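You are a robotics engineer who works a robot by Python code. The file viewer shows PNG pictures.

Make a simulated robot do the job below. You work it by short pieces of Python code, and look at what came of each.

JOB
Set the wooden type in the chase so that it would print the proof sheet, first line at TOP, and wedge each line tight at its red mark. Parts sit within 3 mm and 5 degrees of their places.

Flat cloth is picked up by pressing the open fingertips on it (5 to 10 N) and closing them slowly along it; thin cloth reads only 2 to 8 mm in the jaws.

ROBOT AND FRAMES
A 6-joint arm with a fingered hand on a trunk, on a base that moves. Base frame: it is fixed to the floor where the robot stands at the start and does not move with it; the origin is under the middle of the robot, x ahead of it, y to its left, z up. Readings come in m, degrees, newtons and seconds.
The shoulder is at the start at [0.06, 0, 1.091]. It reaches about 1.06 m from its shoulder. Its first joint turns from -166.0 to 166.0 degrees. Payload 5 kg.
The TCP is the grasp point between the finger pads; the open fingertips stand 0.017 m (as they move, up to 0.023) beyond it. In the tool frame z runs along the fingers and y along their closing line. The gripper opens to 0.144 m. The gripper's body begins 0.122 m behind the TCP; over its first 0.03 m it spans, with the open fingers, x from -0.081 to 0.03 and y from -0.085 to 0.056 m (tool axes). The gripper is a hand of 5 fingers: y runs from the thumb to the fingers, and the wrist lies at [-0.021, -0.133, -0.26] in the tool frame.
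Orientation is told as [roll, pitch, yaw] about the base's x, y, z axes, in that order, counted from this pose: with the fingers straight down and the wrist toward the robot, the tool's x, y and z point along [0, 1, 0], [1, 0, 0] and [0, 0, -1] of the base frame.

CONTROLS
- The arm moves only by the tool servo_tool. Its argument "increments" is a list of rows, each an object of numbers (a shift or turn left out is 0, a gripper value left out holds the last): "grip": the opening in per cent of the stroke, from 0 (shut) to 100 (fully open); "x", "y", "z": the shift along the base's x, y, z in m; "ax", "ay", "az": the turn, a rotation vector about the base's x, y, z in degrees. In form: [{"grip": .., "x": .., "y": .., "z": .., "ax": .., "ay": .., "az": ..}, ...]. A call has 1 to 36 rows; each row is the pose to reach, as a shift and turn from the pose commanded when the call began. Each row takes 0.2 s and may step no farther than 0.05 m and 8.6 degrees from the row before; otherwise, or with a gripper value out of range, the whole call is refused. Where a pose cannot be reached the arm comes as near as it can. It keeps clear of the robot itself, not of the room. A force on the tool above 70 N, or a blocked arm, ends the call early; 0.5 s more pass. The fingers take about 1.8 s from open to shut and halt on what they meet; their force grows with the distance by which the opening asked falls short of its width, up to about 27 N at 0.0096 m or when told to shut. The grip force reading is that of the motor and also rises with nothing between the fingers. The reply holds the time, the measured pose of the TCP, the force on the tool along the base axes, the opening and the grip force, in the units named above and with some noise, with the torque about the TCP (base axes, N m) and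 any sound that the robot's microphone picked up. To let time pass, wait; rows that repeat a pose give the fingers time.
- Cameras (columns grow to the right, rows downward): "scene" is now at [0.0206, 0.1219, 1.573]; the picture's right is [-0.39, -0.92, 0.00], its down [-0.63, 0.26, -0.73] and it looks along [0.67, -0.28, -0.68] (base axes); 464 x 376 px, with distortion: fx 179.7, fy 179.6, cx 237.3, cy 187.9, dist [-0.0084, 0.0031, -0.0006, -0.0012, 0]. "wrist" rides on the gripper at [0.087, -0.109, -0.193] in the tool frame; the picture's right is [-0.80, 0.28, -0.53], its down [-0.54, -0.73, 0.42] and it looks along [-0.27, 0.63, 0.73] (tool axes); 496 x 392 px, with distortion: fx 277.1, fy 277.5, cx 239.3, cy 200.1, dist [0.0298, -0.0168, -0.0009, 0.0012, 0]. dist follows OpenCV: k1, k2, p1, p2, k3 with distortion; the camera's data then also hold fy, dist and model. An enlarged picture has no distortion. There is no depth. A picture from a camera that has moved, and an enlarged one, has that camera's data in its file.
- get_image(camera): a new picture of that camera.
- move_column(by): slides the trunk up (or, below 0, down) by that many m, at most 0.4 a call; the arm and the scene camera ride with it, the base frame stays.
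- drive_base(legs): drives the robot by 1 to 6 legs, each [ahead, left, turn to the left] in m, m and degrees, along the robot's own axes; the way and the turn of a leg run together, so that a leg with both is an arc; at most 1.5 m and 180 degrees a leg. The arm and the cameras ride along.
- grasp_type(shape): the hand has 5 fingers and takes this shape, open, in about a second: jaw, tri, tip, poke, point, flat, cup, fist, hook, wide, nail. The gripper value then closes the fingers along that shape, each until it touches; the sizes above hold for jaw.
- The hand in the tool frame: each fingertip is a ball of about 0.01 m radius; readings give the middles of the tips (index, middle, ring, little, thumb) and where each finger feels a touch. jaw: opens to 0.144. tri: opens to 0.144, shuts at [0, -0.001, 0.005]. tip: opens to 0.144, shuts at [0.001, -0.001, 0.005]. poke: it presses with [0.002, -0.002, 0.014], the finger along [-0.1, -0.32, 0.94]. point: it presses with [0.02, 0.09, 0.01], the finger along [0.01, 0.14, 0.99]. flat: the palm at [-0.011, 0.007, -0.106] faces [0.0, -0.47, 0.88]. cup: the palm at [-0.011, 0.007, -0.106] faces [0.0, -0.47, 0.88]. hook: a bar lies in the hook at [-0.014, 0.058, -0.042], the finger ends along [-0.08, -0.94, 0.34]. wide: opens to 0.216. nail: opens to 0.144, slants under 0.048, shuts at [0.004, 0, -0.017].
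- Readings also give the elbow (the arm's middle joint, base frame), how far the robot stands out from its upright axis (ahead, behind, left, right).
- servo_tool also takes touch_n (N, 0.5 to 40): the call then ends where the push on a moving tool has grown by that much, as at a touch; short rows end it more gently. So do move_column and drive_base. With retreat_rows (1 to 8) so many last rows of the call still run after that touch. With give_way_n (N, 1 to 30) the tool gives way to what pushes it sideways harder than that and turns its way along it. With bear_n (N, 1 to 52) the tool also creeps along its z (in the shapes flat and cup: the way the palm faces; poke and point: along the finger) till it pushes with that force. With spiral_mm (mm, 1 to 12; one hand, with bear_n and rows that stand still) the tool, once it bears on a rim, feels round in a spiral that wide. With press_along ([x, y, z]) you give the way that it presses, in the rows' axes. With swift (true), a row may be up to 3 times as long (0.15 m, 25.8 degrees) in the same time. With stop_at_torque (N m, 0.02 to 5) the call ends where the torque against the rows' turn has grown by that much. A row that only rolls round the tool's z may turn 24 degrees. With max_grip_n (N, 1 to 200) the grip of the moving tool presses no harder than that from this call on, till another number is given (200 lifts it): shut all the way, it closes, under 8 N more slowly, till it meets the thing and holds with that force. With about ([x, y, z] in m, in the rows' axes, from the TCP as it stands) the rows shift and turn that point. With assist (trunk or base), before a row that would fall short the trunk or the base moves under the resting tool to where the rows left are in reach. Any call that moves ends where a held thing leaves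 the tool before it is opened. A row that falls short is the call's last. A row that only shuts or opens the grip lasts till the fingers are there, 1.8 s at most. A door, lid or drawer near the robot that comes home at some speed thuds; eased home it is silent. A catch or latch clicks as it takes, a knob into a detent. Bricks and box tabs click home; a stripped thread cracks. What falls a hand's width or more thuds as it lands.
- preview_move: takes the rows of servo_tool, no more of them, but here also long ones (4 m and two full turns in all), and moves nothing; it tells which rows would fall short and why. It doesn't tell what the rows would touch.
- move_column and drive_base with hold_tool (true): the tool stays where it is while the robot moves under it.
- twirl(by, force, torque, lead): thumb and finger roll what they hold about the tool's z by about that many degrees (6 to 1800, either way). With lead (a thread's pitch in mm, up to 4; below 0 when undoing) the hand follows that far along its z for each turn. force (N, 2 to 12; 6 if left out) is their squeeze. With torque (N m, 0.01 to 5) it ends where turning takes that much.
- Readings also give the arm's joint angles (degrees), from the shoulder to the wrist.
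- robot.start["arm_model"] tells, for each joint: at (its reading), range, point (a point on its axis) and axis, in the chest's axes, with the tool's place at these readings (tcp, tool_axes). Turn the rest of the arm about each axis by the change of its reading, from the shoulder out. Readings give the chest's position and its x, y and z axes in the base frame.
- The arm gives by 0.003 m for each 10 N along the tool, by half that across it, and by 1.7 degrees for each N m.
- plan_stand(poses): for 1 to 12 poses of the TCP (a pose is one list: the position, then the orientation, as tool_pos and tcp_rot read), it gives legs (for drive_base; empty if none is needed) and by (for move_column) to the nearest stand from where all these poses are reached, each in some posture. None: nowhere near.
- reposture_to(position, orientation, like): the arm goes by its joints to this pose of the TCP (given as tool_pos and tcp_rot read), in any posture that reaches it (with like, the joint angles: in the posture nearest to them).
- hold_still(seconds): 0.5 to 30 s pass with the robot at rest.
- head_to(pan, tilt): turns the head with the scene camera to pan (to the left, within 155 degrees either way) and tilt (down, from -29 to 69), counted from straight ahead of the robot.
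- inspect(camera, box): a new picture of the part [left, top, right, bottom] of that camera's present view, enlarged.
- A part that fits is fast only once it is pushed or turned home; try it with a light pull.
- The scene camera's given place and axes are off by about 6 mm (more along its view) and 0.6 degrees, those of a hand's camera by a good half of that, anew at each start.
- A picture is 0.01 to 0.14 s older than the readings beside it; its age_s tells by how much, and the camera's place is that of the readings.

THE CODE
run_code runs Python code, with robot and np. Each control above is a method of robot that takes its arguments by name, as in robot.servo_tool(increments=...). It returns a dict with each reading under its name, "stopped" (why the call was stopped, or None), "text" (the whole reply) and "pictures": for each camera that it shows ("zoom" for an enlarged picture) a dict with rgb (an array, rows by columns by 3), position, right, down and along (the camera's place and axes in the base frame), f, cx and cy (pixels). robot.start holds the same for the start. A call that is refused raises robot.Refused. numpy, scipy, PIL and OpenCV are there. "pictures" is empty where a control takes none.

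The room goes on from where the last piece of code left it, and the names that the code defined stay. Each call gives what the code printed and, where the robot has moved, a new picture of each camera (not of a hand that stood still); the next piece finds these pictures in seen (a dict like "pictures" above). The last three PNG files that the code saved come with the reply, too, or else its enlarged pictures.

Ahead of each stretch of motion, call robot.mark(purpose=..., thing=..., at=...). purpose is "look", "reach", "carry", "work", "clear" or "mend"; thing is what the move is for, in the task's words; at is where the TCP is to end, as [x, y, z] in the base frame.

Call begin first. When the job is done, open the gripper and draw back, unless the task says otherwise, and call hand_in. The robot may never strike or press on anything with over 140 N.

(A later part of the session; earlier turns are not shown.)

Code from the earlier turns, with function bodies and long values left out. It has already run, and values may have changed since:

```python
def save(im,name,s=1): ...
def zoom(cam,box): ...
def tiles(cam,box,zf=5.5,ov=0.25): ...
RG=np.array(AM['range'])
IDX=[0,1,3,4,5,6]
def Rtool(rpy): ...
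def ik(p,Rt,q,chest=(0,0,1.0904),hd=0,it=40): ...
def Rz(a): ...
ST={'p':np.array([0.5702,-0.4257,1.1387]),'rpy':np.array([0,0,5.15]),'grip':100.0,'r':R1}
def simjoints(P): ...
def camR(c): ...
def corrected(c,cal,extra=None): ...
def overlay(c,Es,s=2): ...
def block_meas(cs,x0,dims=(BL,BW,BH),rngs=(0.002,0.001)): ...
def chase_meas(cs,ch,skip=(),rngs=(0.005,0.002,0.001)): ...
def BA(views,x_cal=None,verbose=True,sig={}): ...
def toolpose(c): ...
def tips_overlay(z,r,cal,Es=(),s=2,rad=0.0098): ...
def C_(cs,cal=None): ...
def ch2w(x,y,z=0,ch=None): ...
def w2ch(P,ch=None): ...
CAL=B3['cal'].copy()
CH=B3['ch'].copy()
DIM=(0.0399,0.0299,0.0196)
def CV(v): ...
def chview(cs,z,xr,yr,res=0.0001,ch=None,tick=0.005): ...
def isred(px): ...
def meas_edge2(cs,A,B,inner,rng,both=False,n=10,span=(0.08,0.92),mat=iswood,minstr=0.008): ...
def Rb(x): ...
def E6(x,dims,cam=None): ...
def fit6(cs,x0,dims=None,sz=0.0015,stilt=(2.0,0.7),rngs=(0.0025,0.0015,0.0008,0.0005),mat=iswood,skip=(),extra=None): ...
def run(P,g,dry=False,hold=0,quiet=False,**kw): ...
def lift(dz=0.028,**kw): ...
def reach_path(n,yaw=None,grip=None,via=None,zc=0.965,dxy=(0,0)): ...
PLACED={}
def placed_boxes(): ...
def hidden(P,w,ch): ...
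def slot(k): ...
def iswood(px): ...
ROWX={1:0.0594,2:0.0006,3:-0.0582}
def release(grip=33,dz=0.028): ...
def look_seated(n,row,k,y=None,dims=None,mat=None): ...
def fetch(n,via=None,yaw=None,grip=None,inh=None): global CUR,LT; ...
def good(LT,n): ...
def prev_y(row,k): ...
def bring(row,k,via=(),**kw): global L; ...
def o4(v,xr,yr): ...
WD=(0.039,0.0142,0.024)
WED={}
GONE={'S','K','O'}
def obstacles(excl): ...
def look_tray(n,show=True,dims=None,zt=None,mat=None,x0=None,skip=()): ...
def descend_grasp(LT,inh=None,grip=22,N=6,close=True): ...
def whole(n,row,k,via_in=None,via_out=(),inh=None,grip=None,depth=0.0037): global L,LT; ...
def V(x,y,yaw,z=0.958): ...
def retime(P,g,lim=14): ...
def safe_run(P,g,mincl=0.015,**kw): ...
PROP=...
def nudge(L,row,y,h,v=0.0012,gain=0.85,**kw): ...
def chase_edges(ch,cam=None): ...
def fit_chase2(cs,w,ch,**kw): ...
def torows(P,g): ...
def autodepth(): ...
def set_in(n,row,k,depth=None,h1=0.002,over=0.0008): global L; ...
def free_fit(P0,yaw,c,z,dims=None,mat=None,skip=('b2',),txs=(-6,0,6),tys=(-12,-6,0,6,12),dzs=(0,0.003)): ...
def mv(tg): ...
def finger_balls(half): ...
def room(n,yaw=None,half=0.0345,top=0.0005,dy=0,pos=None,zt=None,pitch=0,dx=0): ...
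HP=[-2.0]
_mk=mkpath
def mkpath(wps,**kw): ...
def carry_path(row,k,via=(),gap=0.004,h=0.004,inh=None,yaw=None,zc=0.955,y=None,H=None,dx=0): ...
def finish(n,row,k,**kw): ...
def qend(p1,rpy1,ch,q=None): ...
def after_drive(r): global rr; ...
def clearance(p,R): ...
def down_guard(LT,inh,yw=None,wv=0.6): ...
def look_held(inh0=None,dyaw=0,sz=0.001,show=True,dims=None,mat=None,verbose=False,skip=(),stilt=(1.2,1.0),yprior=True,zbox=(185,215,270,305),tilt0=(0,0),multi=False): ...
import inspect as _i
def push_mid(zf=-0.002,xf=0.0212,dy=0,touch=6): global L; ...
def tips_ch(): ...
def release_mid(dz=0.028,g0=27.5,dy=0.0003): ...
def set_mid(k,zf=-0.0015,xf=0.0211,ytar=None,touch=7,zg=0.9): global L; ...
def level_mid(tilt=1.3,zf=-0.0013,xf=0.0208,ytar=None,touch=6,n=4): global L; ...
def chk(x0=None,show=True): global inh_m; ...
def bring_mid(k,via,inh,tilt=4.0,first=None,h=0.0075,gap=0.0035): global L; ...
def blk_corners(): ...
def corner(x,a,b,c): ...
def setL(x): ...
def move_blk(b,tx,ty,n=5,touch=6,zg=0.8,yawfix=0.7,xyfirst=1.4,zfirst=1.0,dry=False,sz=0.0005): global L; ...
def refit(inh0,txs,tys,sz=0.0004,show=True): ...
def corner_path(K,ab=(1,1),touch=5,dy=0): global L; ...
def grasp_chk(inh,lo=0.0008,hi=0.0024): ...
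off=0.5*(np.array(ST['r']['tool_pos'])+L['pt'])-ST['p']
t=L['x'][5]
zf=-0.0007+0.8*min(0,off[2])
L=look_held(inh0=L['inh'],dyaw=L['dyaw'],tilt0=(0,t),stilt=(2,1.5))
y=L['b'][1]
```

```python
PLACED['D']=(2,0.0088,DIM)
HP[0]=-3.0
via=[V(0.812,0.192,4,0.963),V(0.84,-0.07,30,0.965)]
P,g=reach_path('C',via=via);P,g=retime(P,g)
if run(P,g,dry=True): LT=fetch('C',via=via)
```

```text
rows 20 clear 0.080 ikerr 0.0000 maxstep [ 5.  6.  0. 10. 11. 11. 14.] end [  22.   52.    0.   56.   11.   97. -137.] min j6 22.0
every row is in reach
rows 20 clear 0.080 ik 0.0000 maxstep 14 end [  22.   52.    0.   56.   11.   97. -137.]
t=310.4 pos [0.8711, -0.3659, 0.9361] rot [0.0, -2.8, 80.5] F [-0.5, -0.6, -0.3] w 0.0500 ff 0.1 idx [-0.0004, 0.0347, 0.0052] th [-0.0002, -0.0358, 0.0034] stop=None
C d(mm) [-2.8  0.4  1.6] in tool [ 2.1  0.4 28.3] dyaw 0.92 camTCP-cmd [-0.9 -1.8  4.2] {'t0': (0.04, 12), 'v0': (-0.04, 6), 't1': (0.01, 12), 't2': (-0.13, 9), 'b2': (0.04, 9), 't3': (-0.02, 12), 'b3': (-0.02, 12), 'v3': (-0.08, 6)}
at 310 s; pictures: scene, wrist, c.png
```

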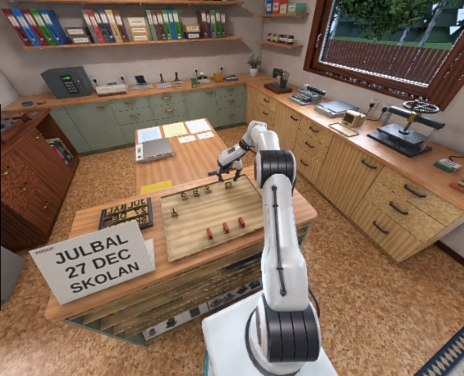

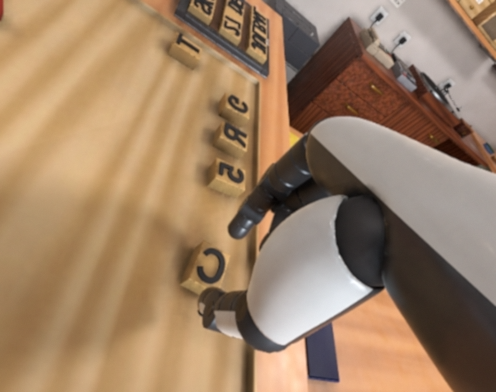

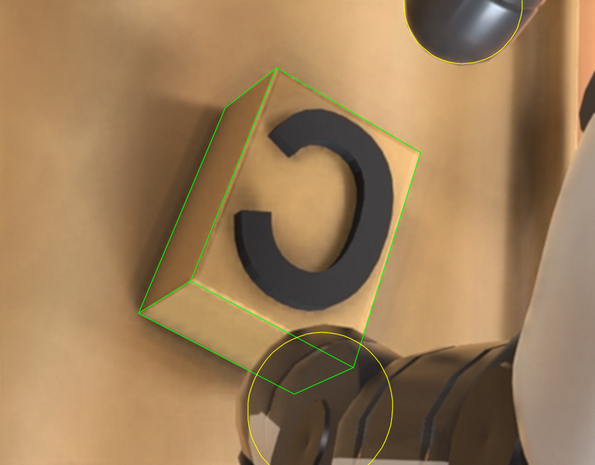

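```python
m=grasp_chk(np.array([-0.0005,-0.0012,0.0015]),lo=0.0007,hi=0.0025)
```

```text
down at [ 0.8676 -0.3604  0.9087] F [0.3, 0.4, 0.2]
in tool [-0.9 -2.9  1.2] [-0.   0.1] TCP z - ZT 2.1 0.8 {'t0': (0.07, 12), 'v0': (0.26, 6), 't1': (0.02, 12), 't2': (-0.03, 10), 'b2': (0.13, 5), 't3': (0.0, 12), 'b3': (0.03, 12), 'v3': (0.06, 6)}
depth est 1.3
t=313.5 pos [0.8696, -0.361, 0.909] rot [0.2, -2.9, 81.4] F [-0.9, -0.7, 0.3] w 0.0362 ff 6.5 idx [0.0006, 0.0294, 0.0058] th [-0.0002, -0.0289, 0.0042] stop=None
[[-0.0004, 0.0209, 0.0051], None, None, None, [-0.0001, -0.0198, 0.0044]]
in tool [-1.3 -0.3  1. ] [-0.  0.] TCP z - ZT 2.0 0.7 {'t0': (0.11, 7), 'v0': (0.14, 6), 't1': (0.02, 11), 't2': (0.38, 6), 'b2': (0.02, 5), 't3': (0.01, 12), 'b3': (0.05, 12), 'v3': (0.07, 6)}
at 314 s; pictures: scene, wrist, a.png
```

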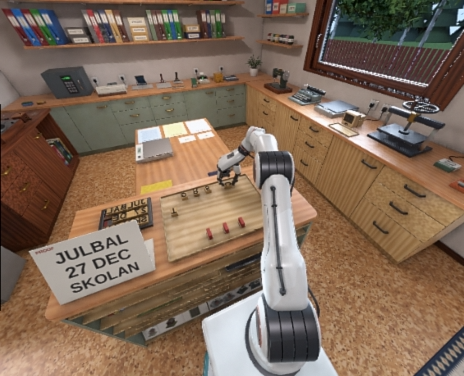

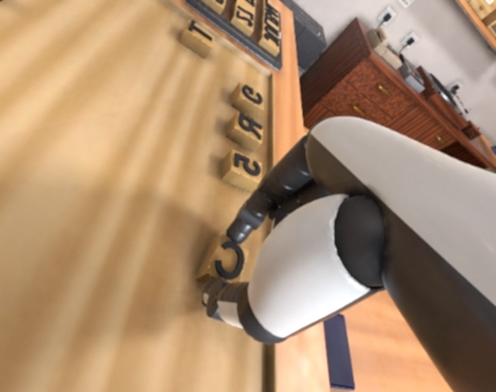

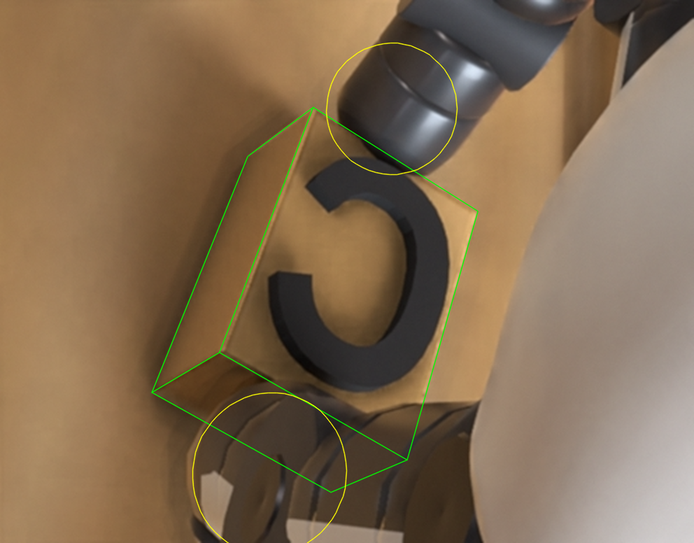

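```python
GONE.add('C');inh=np.array([-0.0012,-0.0006,0.0006])
L=bring_mid(6,[V(0.84,-0.07,30,0.962)],inh,tilt=3.2,gap=0.0025,h=0.0065);blk_corners()
```

```text
rows 20 clear 0.062 ik 0.0000 maxstep 14 end [-41.  51.   0.  58. -48.  55.  46.]
t=318.6 pos [0.8086, 0.2306, 0.9235] rot [0.1, 0.3, 4.6] F [0.0, 0.1, -0.2] w 0.0355 ff 5.8 idx [0.0006, 0.0294, 0.0058] th [-0.0007, -0.028, 0.0044] stop=None
chase d [-0.3 -0.6 -0. ] 0.02 n 50 maxres 0.3 | tool [-1.7 -0.4  1.1] ym 0.0 tilt [-0.3  3.8] yaw in hand 0.41
  bottom [ 1.14 71.68  6.67] far [21.   5.4] near [-18.8   8. ] yaw 0.61 q 59 {'t0': (0.07, 10), 'v0': (0.11, 6), 't1': (-0.09, 11), 't2': (0.41, 5), 'b2': (0.02, 3), 't3': (-0.03, 12), 'b3': (-0.03, 12), 'v3': (-0.08, 5)}
{'r0b': (0.02, 1), 'r1b': (-0.12, 1), 'oT': (0.3, 3), 'iB': (0.07, 6), 'm0R': (0.22, 4), 'm0T': (-0.08, 3), 'm1R': (-0.0, 1), 'm1T': (0.05, 3), 'm2R': (-0.01, 4), 'm2T': (-0.11, 4), 'iL': (-0.05, 20)}
index [32.2 74.2 21.4] d to row1 edge 13.6 thumb [-25.2  72.7  23.1] d to row3 edge 18.6
{'FL': [20.9, 86.8, 5.3], 'NL': [-18.9, 86.4, 7.9], 'FR': [21.2, 56.9, 5.4], 'NR': [-18.6, 56.5, 8.1]}
at 319 s; pictures: scene, wrist, a.png
```

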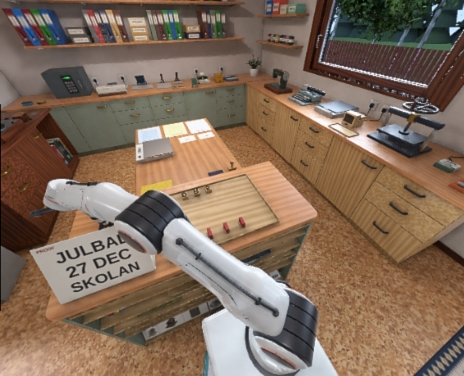

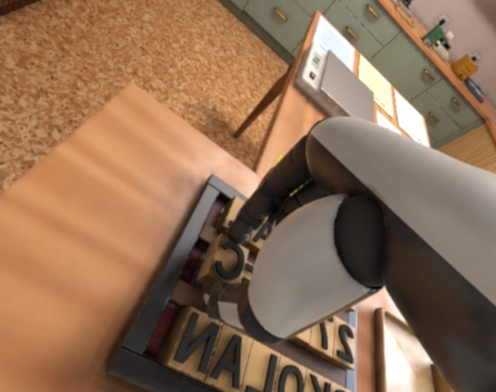

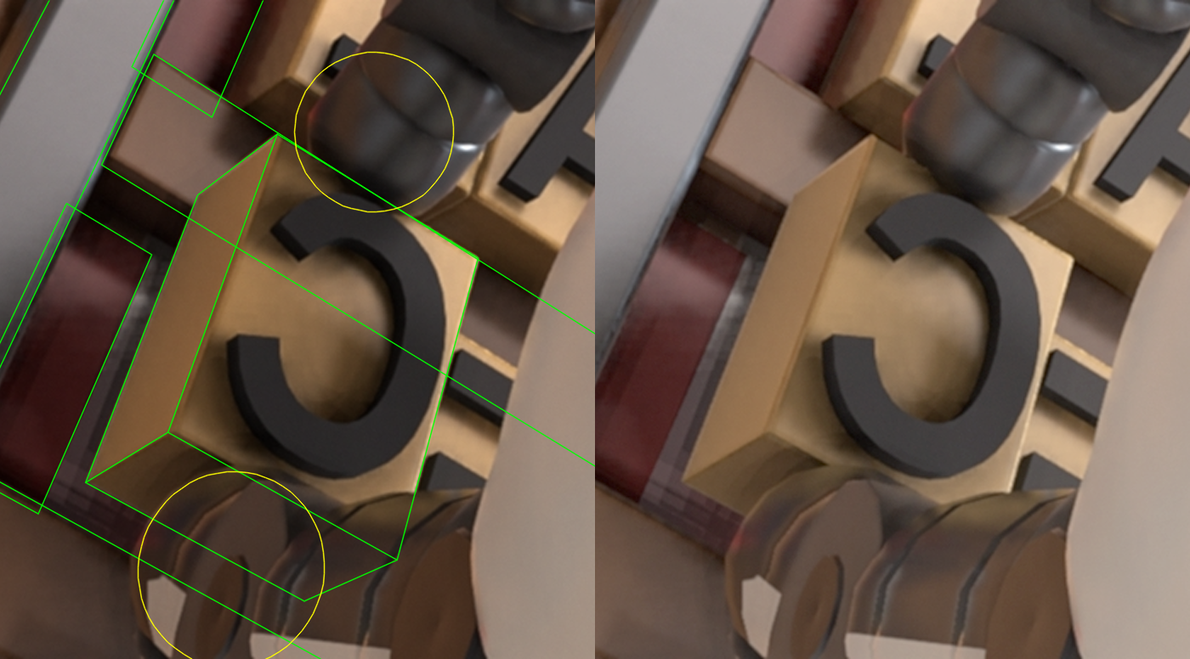

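```python
off=0.5*(np.array(ST['r']['tool_pos'])+L['pt'])-ST['p'];print(off*1e3)
t=L['x'][5];zf=-0.0004+0.8*min(0,off[2])
ST_yaw=ST['rpy'][2]
inh=corner_path([(0.0202,0.0042,t),(0.0197,0.0022,t),(0.0196,0.0006,t),(0.0196,zf,t)],dy=-0.0015)
L=look_held(inh0=L['inh'],dyaw=L['dyaw'],tilt0=(0,t),stilt=(2,1.5))
```

```text
[0.7272 0.0353 0.3109]
t=319.9 pos [0.8075, 0.2282, 0.9179] rot [0.1, 0.3, 4.6] F [0.9, -0.1, 0.0] w 0.0354 ff 6.1 idx [0.0006, 0.0294, 0.0058] th [-0.0006, -0.0277, 0.0046] stop=None
[[0.0, 0.021, 0.0062], None, None, None, [0.0002, -0.0188, 0.0054]] arm offset [ 0.8 -1.   0.2]
chase d [-1.8  0.4  0.4] -0.02 n 56 maxres 0.45 | tool [-1.9 -0.3  1.2] ym 0.2 tilt [0.6 3.9] yaw in hand 0.47
  bottom [-0.26 69.16  1.21] far [19.6 -0.2] near [-20.2   2.6] yaw 0.65 q 49 {'t3': (0.41, 12)}
index [30.7 71.5 16. ] d to row1 edge 10.7 thumb [-26.4  70.1  17.5] d to row3 edge 14.1
{'FL': [19.5, 84.3, 0.0], 'NL': [-20.3, 83.9, 2.7], 'FR': [19.8, 54.4, -0.3], 'NR': [-20.0, 54.0, 2.4]}
chase d [-1.8  0.4  0.5] -0.02 n 56 maxres 0.4 | tool [-1.9 -0.2  1.3] ym 0.2 tilt [0.6 3.8] yaw in hand 0.48
  bottom [-0.21 69.09  1.04] far [19.7 -0.3] near [-20.1   2.4] yaw 0.66 q 46 {'t2': (0.33, 4), 't3': (0.42, 12)}
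at 320 s; pictures: scene, wrist, a.png
```

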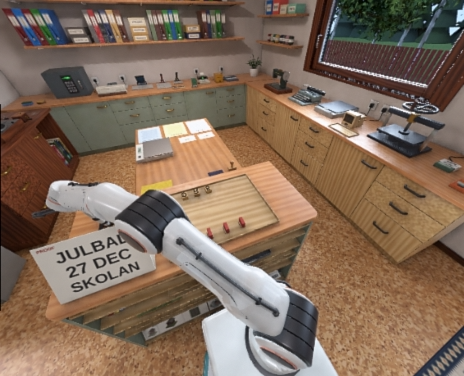

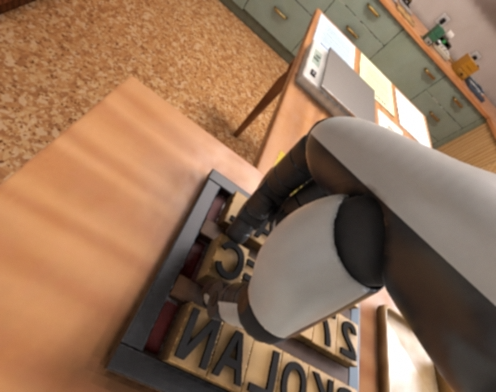

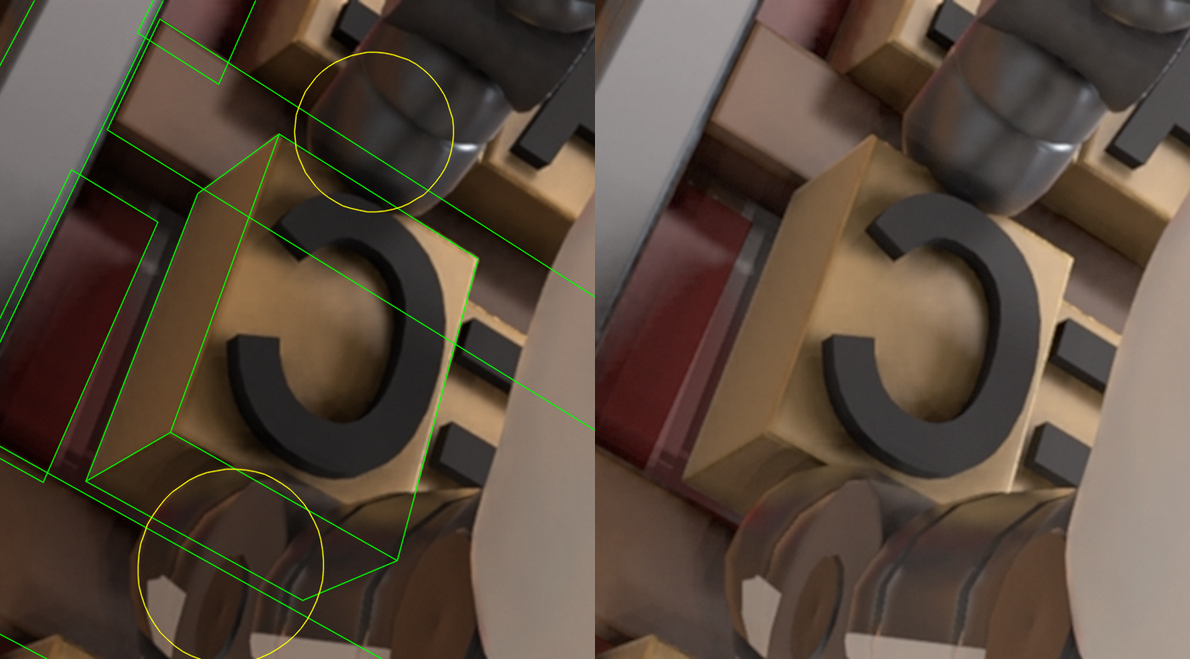

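```python
move_blk([0.0005,slot(6)-0.0008,-0.0012],0,1.3,n=5,xyfirst=1.15,zfirst=1.2,yawfix=0.8,touch=6,sz=0.001)
```

```text
offset [ 0.  -0.4  0.7] d [ 0.7 -1.6 -2.2] [-0.6 -2.5 -0.5]
t=321.3 pos [0.8063, 0.2266, 0.9165] rot [-0.3, -2.2, 4.2] F [0.1, 0.2, -0.6] w 0.0369 ff 6.3 idx [0.0006, 0.0294, 0.0058] th [-0.0006, -0.0277, 0.0046] stop=None
[[0.0005, 0.0216, 0.0056], None, None, None, [0.0003, -0.0183, 0.0036]] arm offset [-0.4 -1.2  1. ]
chase d [-0.9 -0.   0.2] 0.09 n 56 maxres 0.4 | tool [-1.5 -0.1  1.3] ym 0.2 tilt [0.9 2. ] yaw in hand -1.08
  bottom [-0.03 68.32 -0.6 ] far [19.9 -1.3] near [-20.    0.1] yaw -1.39 q 57 {'t2': (0.36, 3)}
index [30.3 69.9 15.4] d to row1 edge 10.7 thumb [-26.8  69.   14.7] d to row3 edge 12.4
{'FL': [20.3, 82.8, -1.0], 'NL': [-19.6, 83.8, 0.3], 'FR': [19.5, 52.9, -1.5], 'NR': [-20.3, 53.9, -0.2]}
at 321 s; pictures: scene, wrist, a.png
```

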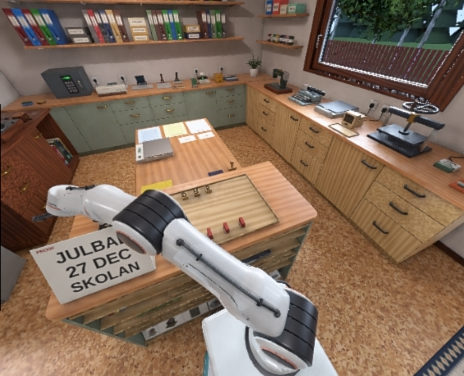

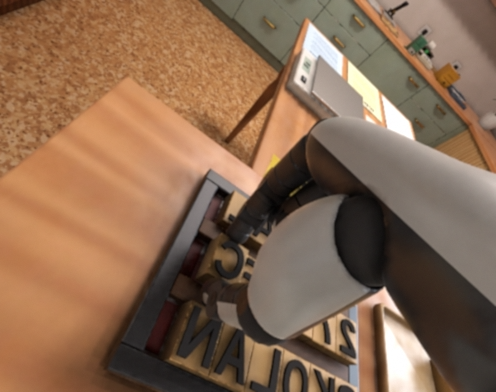

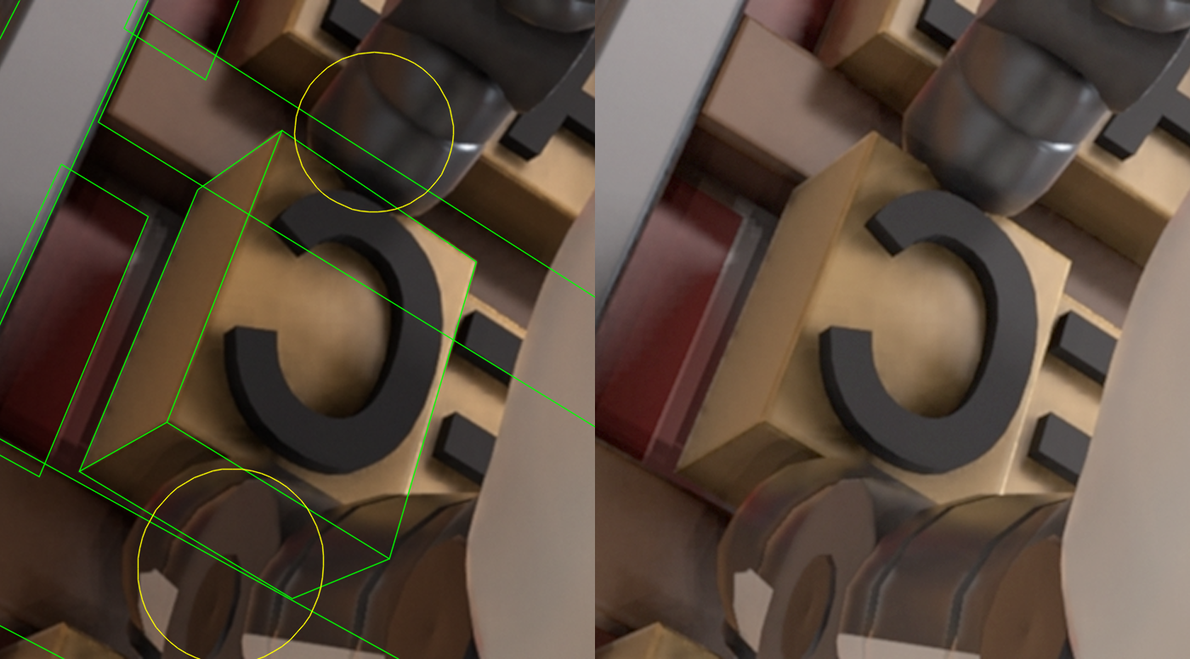

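```python
move_blk([0.0004,0.0683,-0.0017],L['x'][4],1.6,n=3,xyfirst=2.5,zfirst=1.0,yawfix=0.8,touch=5,sz=0.001)
```

```text
offset [-0.4 -0.7  1.3] d [ 0.4 -0.  -1.1] [ 0.  -0.4  1.1]
t=322.3 pos [0.8077, 0.2267, 0.9145] rot [-0.8, -2.4, 5.2] F [-0.4, -0.3, 1.0] w 0.0359 ff 6.1 idx [0.0006, 0.0294, 0.0058] th [-0.0006, -0.0277, 0.0046] stop=None
[[0.0001, 0.0207, 0.0056], None, None, None, [0.0002, -0.0187, 0.0049]] arm offset [ 0.8 -1.1  0.1]
chase d [ 0.   0.8 -0.7] 0.04 n 54 maxres 0.26 | tool [-1.9  0.   1.5] ym 0.2 tilt [1.4 1.6] yaw in hand -0.38
  bottom [ 0.36 67.81 -1.71] far [20.3 -2.3] near [-19.6  -1.1] yaw 0.33 q 59 {}
index [30.4 70.2 14.8] d to row1 edge 10.2 thumb [-26.6  68.3  13.6] d to row3 edge 12.2
{'FL': [20.2, 82.9, -1.9], 'NL': [-19.7, 82.6, -0.8], 'FR': [20.4, 53.0, -2.7], 'NR': [-19.5, 52.8, -1.5]}
at 322 s; pictures: scene, wrist, a.png
```

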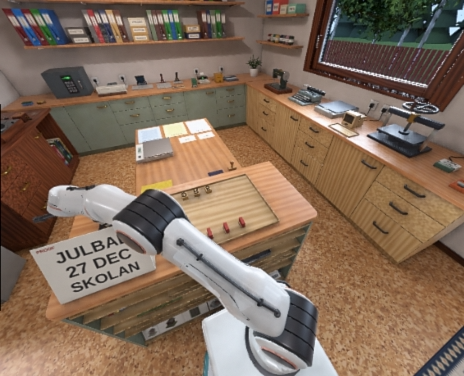

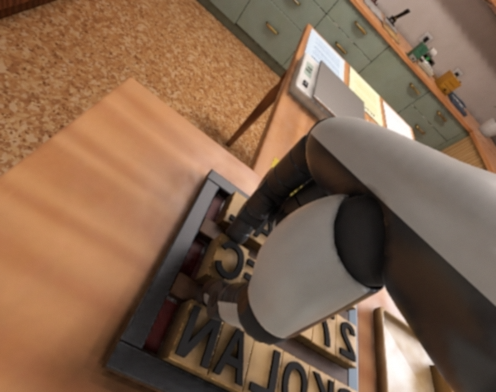

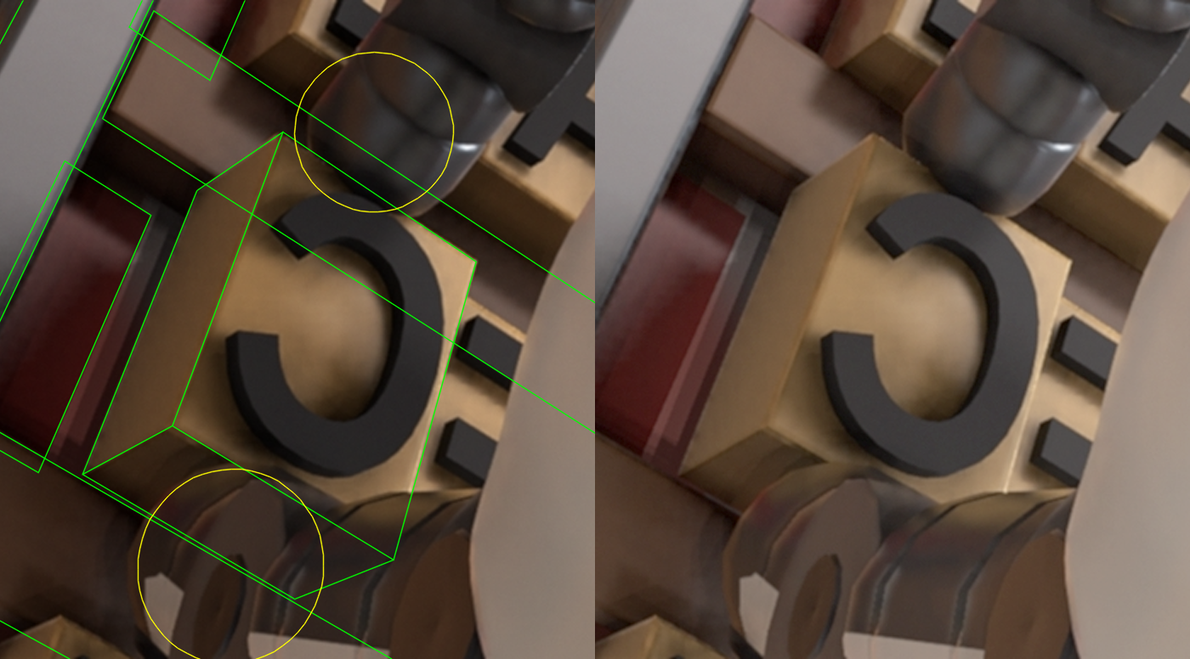

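```python
y=L['b'][1];release_mid(dy=0.0,dz=0.035);look_seated('C',2,6,y=y)
w=corrected(robot.get_image(camera='wrist')['pictures']['wrist'],CAL)
ts=C_(tiles('wrist',[110,150,370,392],zf=4));c,rc=fit_chase2(ts,w,CH)
save(chview(ts,0.0099,(-0.1,0.1),(0.03,0.12),res=0.0002,ch=c,tick=0.01),'a.png')
```

```text
t=324.0 pos [0.8064, 0.228, 0.9504] rot [-0.7, -2.5, 5.2] F [-0.3, 0.1, 0.4] w 0.0479 ff 0.1 idx [0.0001, 0.0341, 0.0057] th [-0.0007, -0.0346, 0.0043] stop=None
C seated top [ 1.08 67.91  9.98] slot 67.8 yaw 0.2 {'t0': (0.0, 12), 'v0': (0.25, 5), 't1': (-0.01, 9), 't2': (-0.09, 7), 'v2': (-0.34, 1), 't3': (0.09, 12), 'v3': (0.31, 2)}
at 324 s; pictures: scene, wrist, b.png, a.png
```

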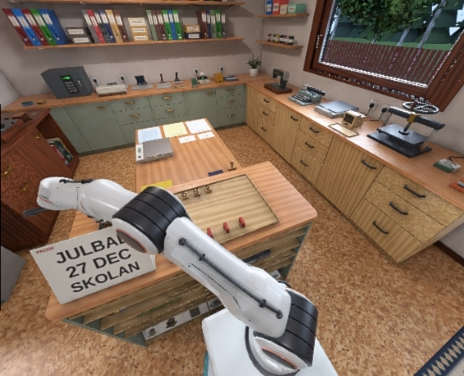

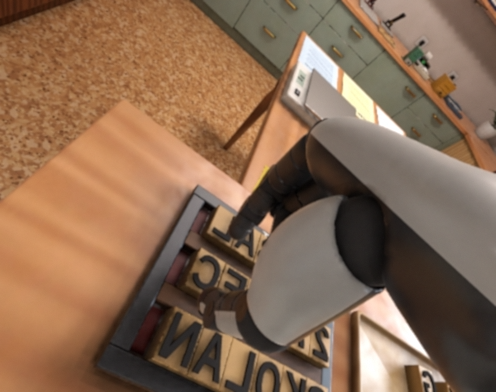

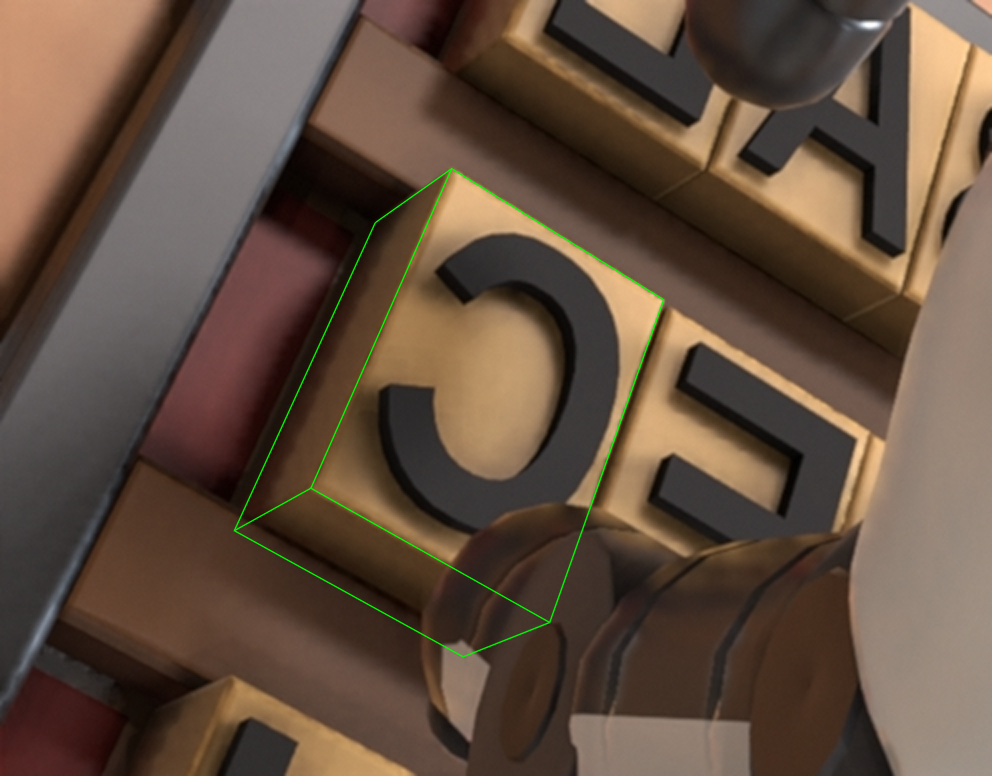

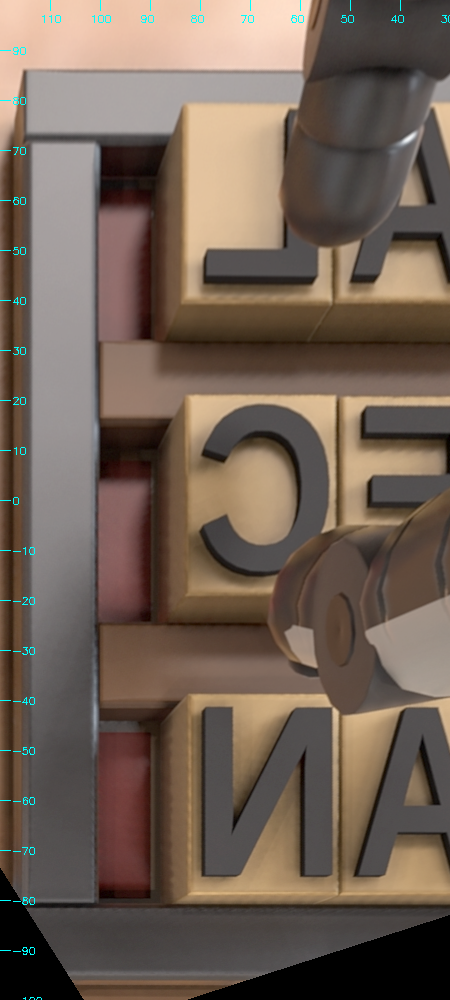

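```python
PLACED['E']=(2,0.0376,DIM);PLACED['D']=(2,0.0076,DIM)
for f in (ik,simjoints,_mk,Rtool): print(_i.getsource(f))
print(WED,WD,PROP.min(0),PROP.max(0),PROP.shape)
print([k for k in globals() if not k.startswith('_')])
```

```text
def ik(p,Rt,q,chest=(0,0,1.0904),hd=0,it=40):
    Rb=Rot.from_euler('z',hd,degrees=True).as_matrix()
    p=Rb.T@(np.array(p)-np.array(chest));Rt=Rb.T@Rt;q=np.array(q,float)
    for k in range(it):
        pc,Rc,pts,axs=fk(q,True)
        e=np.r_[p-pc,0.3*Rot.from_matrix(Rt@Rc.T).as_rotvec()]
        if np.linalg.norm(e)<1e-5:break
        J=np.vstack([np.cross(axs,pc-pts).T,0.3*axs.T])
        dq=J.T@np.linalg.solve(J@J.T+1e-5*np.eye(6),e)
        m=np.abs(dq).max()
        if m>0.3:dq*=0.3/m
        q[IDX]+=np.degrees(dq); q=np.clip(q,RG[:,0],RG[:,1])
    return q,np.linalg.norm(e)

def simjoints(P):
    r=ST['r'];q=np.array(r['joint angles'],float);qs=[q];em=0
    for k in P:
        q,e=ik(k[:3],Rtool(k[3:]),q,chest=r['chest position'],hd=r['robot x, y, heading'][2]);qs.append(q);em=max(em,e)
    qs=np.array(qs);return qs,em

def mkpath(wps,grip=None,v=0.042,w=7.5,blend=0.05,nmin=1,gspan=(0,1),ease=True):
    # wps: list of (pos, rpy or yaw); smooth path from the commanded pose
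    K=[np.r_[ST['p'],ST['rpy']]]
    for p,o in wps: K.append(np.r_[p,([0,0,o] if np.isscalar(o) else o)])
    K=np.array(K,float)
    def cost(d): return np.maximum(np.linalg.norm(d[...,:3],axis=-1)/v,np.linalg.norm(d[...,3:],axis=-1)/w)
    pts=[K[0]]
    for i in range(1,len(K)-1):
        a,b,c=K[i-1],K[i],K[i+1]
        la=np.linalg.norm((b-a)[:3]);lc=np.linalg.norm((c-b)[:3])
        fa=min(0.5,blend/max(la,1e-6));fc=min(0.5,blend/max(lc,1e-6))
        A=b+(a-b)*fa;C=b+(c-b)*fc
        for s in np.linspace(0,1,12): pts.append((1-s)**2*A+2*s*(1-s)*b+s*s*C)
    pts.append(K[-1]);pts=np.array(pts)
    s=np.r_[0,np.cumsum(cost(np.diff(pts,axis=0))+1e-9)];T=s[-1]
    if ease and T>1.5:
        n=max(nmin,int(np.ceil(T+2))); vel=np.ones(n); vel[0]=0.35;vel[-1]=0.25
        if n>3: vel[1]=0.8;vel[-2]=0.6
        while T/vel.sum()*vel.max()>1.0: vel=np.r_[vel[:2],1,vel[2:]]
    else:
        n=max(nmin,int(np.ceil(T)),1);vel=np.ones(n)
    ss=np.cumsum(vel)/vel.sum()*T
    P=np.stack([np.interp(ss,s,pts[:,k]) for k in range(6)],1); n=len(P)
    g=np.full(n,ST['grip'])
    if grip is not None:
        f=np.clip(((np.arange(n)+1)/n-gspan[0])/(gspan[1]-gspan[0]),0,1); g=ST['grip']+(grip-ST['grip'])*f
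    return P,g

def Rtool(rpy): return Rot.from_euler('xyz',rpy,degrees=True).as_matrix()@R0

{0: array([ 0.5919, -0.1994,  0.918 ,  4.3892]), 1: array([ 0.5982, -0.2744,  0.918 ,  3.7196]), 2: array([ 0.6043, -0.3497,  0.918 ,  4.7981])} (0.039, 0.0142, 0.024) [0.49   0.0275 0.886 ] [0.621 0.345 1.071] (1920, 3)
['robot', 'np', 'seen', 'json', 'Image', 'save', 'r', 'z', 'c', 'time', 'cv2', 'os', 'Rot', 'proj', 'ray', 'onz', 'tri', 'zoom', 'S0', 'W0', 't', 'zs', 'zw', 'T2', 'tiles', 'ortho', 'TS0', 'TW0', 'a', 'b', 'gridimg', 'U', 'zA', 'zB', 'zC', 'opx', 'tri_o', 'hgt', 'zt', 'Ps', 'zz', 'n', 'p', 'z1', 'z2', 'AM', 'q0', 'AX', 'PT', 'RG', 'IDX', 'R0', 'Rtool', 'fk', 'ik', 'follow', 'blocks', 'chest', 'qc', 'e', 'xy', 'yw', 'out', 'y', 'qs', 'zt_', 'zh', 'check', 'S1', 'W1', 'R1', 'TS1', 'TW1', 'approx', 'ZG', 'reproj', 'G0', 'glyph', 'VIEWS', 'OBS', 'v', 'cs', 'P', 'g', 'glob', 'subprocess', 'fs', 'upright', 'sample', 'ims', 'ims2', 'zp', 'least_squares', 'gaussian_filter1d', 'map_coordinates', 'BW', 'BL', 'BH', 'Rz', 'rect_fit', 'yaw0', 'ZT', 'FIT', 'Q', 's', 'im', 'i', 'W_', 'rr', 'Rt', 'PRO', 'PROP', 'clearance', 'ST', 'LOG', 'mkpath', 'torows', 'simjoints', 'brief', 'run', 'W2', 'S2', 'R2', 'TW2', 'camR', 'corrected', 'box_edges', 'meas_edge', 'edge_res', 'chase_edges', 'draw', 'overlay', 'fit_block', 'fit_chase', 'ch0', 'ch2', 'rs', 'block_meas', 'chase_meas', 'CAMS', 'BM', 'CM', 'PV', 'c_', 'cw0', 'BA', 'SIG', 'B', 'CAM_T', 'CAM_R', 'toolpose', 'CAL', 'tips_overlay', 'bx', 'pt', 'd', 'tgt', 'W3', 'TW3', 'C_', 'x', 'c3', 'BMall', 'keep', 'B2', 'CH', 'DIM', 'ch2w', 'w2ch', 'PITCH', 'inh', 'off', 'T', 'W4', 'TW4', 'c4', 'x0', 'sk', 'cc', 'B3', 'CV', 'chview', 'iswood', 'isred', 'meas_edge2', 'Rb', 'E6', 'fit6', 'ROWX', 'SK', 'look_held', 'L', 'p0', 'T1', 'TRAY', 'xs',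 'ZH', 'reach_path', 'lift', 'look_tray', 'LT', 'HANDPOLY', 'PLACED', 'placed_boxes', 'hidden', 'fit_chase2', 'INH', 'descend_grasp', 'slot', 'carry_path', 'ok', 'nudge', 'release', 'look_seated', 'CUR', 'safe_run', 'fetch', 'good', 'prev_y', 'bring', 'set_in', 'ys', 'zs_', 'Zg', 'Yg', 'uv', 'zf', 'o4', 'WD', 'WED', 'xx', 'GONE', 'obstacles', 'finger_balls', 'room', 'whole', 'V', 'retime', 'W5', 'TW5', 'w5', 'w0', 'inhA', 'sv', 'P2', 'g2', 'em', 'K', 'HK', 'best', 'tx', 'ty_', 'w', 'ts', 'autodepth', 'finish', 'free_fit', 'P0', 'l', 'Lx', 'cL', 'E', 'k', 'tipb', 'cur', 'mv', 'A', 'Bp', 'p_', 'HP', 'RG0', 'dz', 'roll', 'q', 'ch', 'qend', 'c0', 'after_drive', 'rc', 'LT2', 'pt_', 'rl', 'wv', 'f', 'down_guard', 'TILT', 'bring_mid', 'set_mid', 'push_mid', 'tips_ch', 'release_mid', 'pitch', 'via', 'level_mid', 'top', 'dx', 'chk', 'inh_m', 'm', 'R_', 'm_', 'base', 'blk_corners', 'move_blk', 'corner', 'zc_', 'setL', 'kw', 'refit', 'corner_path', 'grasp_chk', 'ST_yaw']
at 324 s; pictures: none, as the robot has not moved
```

```python
r=ST['r'];ch0_=np.array(r['chest position']);hd=r['robot x, y, heading'][2]
def along(poses,chest,hd,q):
    out=[]
    for (p0,y0),(p1,y1) in zip(poses[:-1],poses[1:]):
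        n=int(np.ceil(np.linalg.norm(np.array(p1)-p0)/0.01))+1;tot=np.zeros(7);em=0;mn=999
        for s in np.linspace(0,1,n+1)[1:]:
            q2,e=ik(np.array(p0)*(1-s)+np.array(p1)*s,Rtool([0,0,y0*(1-s)+y1*s]),q,chest=chest,hd=hd);tot+=np.abs(q2-q);q=q2;em=max(em,e);mn=min(mn,q[5])
        out.append((q.round(0).tolist(),tot.round(0).tolist(),round(em,4),round(mn)))
    return out
print(RG,IDX)
for ahead,left in [(0,0),(0,0.12),(0,0.2),(0,0.28),(-0.05,0.2),(0,0.36)]:
    chest=ch0_+Rz(hd)@np.array([ahead,left,0]);q=np.array(r['joint angles'],float)
    for s in np.linspace(0,1,10): q,e=ik(ST['p'],Rtool(ST['rpy']),q,chest=ch0_+(chest-ch0_)*s,hd=hd)
    pl=[(ST['p'],4.4)]
    for i,row in ((0,1),(1,3),(2,2)):
        pl+=[(np.array([0.78,-0.05,0.965]),4.4),(np.array([*WED[i][:2],0.918]),4.4),(np.array([0.78,-0.05,0.965]),4.4),(ch2w(ROWX[row],0.091,0.02),4.4)]
    o=along(pl,chest,hd,q);print((ahead,left),chest.round(3))
    for j in (1,3,5,7,9,11): print('   ',o[j])
```

```text
[[-164.  164.]
 [ -84.  118.]
 [   0.    0.]
 [   2.  147.]
 [-164.  164.]
 [-164.  164.]
 [-172.  172.]] [0, 1, 3, 4, 5, 6]
(0, 0) [ 0.132 -0.311  1.091]
    ([-10.0, -12.0, 0.0, 147.0, -44.0, 12.0, 47.0], [11.0, 29.0, 0.0, 41.0, 10.0, 18.0, 14.0], np.float64(0.0101), 12)
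    ([-39.0, 69.0, 0.0, 28.0, -46.0, 66.0, 32.0], [18.0, 51.0, 0.0, 77.0, 7.0, 37.0, 20.0], np.float64(0.0), 30)
    ([5.0, -13.0, 0.0, 147.0, 19.0, 9.0, -27.0], [26.0, 30.0, 0.0, 41.0, 58.0, 21.0, 68.0], np.float64(0.0178), 9)
    ([-45.0, 46.0, 0.0, 69.0, -52.0, 52.0, 55.0], [25.0, 28.0, 0.0, 37.0, 13.0, 23.0, 18.0], np.float64(0.0), 30)
    ([20.0, -10.0, 0.0, 146.0, 50.0, 17.0, -73.0], [41.0, 27.0, 0.0, 40.0, 89.0, 24.0, 113.0], np.float64(0.0), 11)
    ([-42.0, 54.0, 0.0, 54.0, -48.0, 56.0, 45.0], [21.0, 36.0, 0.0, 51.0, 9.0, 27.0, 16.0], np.float64(0.0), 30)
(0, 0.12) [ 0.121 -0.191  1.091]
    ([14.0, -11.0, 0.0, 147.0, 43.0, 13.0, -60.0], [22.0, 24.0, 0.0, 36.0, 64.0, 13.0, 75.0], np.float64(0.0006), 11)
    ([-31.0, 49.0, 0.0, 63.0, -42.0, 46.0, 39.0], [24.0, 35.0, 0.0, 48.0, 22.0, 23.0, 27.0], np.float64(0.0), 22)
    ([28.0, -7.0, 0.0, 143.0, 53.0, 22.0, -85.0], [35.0, 20.0, 0.0, 31.0, 74.0, 16.0, 100.0], np.float64(0.0), 14)
    ([-37.0, 33.0, 0.0, 90.0, -52.0, 39.0, 59.0], [30.0, 19.0, 0.0, 21.0, 32.0, 17.0, 44.0], np.float64(0.0), 22)
    ([39.0, -0.0, 0.0, 136.0, 52.0, 30.0, -97.0], [46.0, 15.0, 0.0, 25.0, 73.0, 21.0, 112.0], np.float64(0.0), 16)
    ([-34.0, 40.0, 0.0, 78.0, -47.0, 41.0, 49.0], [27.0, 27.0, 0.0, 33.0, 26.0, 19.0, 34.0], np.float64(0.0), 22)
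(0, 0.2) [ 0.114 -0.111  1.091]
    ([29.0, -6.0, 0.0, 142.0, 54.0, 22.0, -86.0], [26.0, 19.0, 0.0, 30.0, 56.0, 11.0, 77.0], np.float64(0.0), 16)
    ([-25.0, 42.0, 0.0, 75.0, -39.0, 37.0, 37.0], [27.0, 29.0, 0.0, 37.0, 37.0, 17.0, 46.0], np.float64(0.0), 21)
    ([39.0, 0.0, 0.0, 135.0, 52.0, 30.0, -97.0], [37.0, 13.0, 0.0, 23.0, 55.0, 15.0, 88.0], np.float64(0.0), 18)
    ([-31.0, 27.0, 0.0, 100.0, -51.0, 32.0, 58.0], [33.0, 14.0, 0.0, 13.0, 49.0, 13.0, 67.0], np.float64(0.0), 20)
    ([48.0, 8.0, 0.0, 127.0, 48.0, 37.0, -103.0], [45.0, 11.0, 0.0, 17.0, 51.0, 19.0, 94.0], np.float64(0.0), 19)
    ([-28.0, 34.0, 0.0, 89.0, -45.0, 34.0, 48.0], [30.0, 21.0, 0.0, 23.0, 42.0, 13.0, 57.0], np.float64(0.0), 21)
(0, 0.28) [ 0.106 -0.032  1.091]
    ([40.0, 1.0, 0.0, 135.0, 52.0, 30.0, -98.0], [28.0, 13.0, 0.0, 25.0, 38.0, 10.0, 65.0], np.float64(0.0), 22)
    ([-18.0, 37.0, 0.0, 83.0, -34.0, 31.0, 31.0], [30.0, 23.0, 0.0, 27.0, 48.0, 13.0, 64.0], np.float64(0.0), 21)
    ([48.0, 8.0, 0.0, 126.0, 47.0, 37.0, -103.0], [36.0, 8.0, 0.0, 16.0, 34.0, 14.0, 70.0], np.float64(0.0), 23)
    ([-23.0, 22.0, 0.0, 108.0, -48.0, 25.0, 53.0], [35.0, 9.0, 0.0, 9.0, 61.0, 12.0, 86.0], np.float64(0.0), 18)
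    ([54.0, 16.0, 0.0, 115.0, 42.0, 43.0, -105.0], [43.0, 9.0, 0.0, 13.0, 31.0, 20.0, 72.0], np.float64(0.0), 23)
    ([-20.0, 29.0, 0.0, 96.0, -40.0, 27.0, 42.0], [32.0, 15.0, 0.0, 14.0, 54.0, 11.0, 75.0], np.float64(0.0), 19)
(-0.05, 0.2) [ 0.064 -0.116  1.091]
    ([25.0, 1.0, 0.0, 135.0, 51.0, 20.0, -80.0], [23.0, 19.0, 0.0, 33.0, 55.0, 10.0, 71.0], np.float64(0.0), 17)
    ([-23.0, 50.0, 0.0, 61.0, -35.0, 43.0, 28.0], [25.0, 30.0, 0.0, 41.0, 31.0, 19.0, 38.0], np.float64(0.0), 24)
    ([35.0, 6.0, 0.0, 129.0, 50.0, 27.0, -90.0], [33.0, 14.0, 0.0, 27.0, 54.0, 12.0, 81.0], np.float64(0.0), 20)
    ([-28.0, 33.0, 0.0, 90.0, -46.0, 33.0, 49.0], [30.0, 13.0, 0.0, 13.0, 42.0, 11.0, 58.0], np.float64(0.0), 23)
    ([43.0, 13.0, 0.0, 120.0, 46.0, 34.0, -96.0], [41.0, 11.0, 0.0, 19.0, 50.0, 16.0, 87.0], np.float64(0.0), 21)
    ([-26.0, 41.0, 0.0, 77.0, -40.0, 37.0, 39.0], [28.0, 21.0, 0.0, 25.0, 36.0, 13.0, 48.0], np.float64(0.0), 24)
(0, 0.36) [0.099 0.048 1.091]
    ([48.0, 9.0, 0.0, 125.0, 47.0, 37.0, -103.0], [28.0, 9.0, 0.0, 20.0, 25.0, 10.0, 52.0], np.float64(0.0), 28)
    ([-11.0, 34.0, 0.0, 88.0, -26.0, 26.0, 21.0], [32.0, 17.0, 0.0, 18.0, 48.0, 12.0, 71.0], np.float64(0.0), 21)
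    ([55.0, 17.0, 0.0, 115.0, 42.0, 44.0, -105.0], [34.0, 6.0, 0.0, 11.0, 20.0, 15.0, 55.0], np.float64(0.0), 28)
    ([-14.0, 18.0, 0.0, 113.0, -39.0, 18.0, 41.0], [35.0, 7.0, 0.0, 10.0, 62.0, 15.0, 92.0], np.float64(0.0), 16)
    ([59.0, 25.0, 0.0, 102.0, 36.0, 50.0, -106.0], [39.0, 10.0, 0.0, 12.0, 18.0, 22.0, 55.0], np.float64(0.0), 28)
    ([-12.0, 26.0, 0.0, 101.0, -31.0, 21.0, 30.0], [33.0, 9.0, 0.0, 10.0, 54.0, 13.0, 81.0], np.float64(0.0), 18)
at 324 s; pictures: none, as the robot has not moved
```

```python
CUR='wedge'
robot.mark(purpose='reach',thing=CUR,at=[0.592,-0.2,0.918])
r=robot.drive_base(legs=[[-0.02,0.24,0]],hold_tool=True);print(r['stopped']);print(r['text'][:1200])
after_drive(r)
```

```text
None
time: 329.3
tool_pos: [0.8077, 0.2206, 0.9491]
tcp_rot: [-0.7, -2.3, 5.1]
contact_force: [0.4, 0.2, 0.7]
wrist_torque: [0.03, 0.0, -0.01]
grip_width: 0.0484
finger_force: 0.0
shape: tip
fingertips: [[0.0001, 0.0341, 0.0057], [-0.012, -0.0063, -0.0666], [-0.0351, -0.0106, -0.0786], [-0.0507, -0.0112, -0.0886], [-0.0007, -0.0346, 0.0043]]
joint angles: [-22.1, 28.8, 0.0, 92.1, -42.1, 30.0, 41.0]
elbow: [0.3329, 0.019, 1.3848]
trunk travel left (down, up): [-0.5, 0.09]
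robot x, y, heading: [0.09, -0.0759, 5.0]
stands out: [0.808, 0.319, 0.344, 0.319]
chest position: [0.0919, -0.0775, 1.0907]
chest axes: [[0.9962, 0.0873, -0.0013], [-0.0873, 0.9962, -0.0011], [0.0012, 0.0012, 1.0]]
head pan, tilt: [-22.7, 43.0]
t=329.3 pos [0.8077, 0.2206, 0.9491] rot [-0.7, -2.3, 5.1] F [0.4, 0.2, 0.7] w 0.0484 ff 0.0 idx [0.0001, 0.0341, 0.0057] th [-0.0007, -0.0346, 0.0043] stop=None [0.09, -0.0759, 5.0]
at 329 s; pictures: scene, wrist
```

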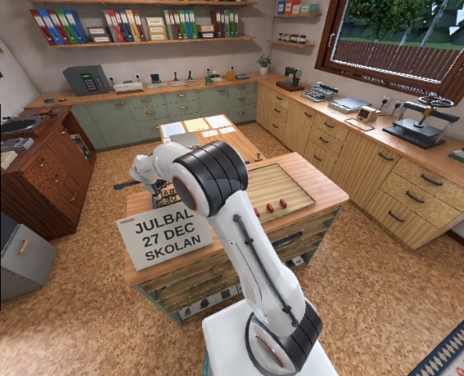

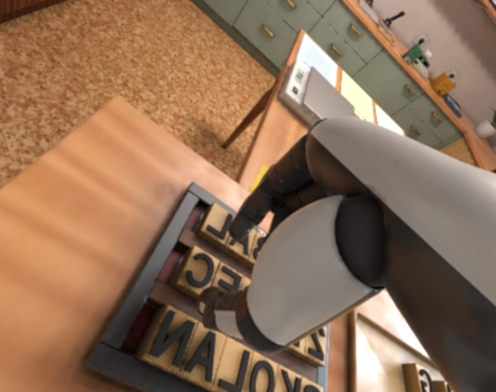

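```python
w=corrected(robot.get_image(camera='wrist')['pictures']['wrist'],CAL)
ts=C_(tiles('wrist',[80,170,350,392],zf=3.5));c,rc=fit_chase2(ts,w,CH);print((c-CH)[:4]*[1e3,1e3,1e3,1],rc)
z=zoom('scene',[240,185,300,230]);save(z['rgb'],'a.png',2)
HP[0]=0.0
def wreach(i,via,zh=0.946):
    x,y,_,yw=WED[i]
    return mkpath(list(via)+[(np.array([x,y,0.972]),yw),(np.array([x,y,zh]),yw)],blend=0.03)
for via in ([V(0.807,0.218,4.6,0.968),V(0.79,-0.03,4.4,0.972)],[V(0.807,0.218,4.6,0.968),V(0.76,-0.03,4.4,0.972)]):
    P,g=wreach(0,via);P,g=retime(P,g);print(run(P,g,dry=True))
```

```text
[-0.646   0.7325 -0.6546  0.0226] {'r0a': (-0.02, 1), 'r0b': (0.12, 3), 'r1a': (0.09, 3), 'r1b': (-0.12, 1), 'oT': (0.11, 4), 'iB': (0.08, 8), 'm0R': (0.19, 4), 'm0T': (-0.21, 4), 'm1R': (0.1, 4), 'm1T': (-0.15, 3), 'm2R': (-0.01, 4), 'm2T': (-0.13, 3), 'iL': (-0.06, 19), 'oR': (-0.0, 1)}
rows 15 clear 0.077 ikerr 0.0000 maxstep [ 6.  4.  0.  6.  8.  3. 11.] end [ 32.  -4.   0. 135.  43.  28. -81.] min j6 22.0
every row is in reach
True
rows 15 clear 0.050 ikerr 0.0000 maxstep [ 6.  4.  0.  5.  8.  3. 11.] end [ 32.  -4.   0. 135.  43.  28. -81.] min j6 22.0
every row is in reach
True
at 329 s; pictures: scene, wrist, a.png
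```

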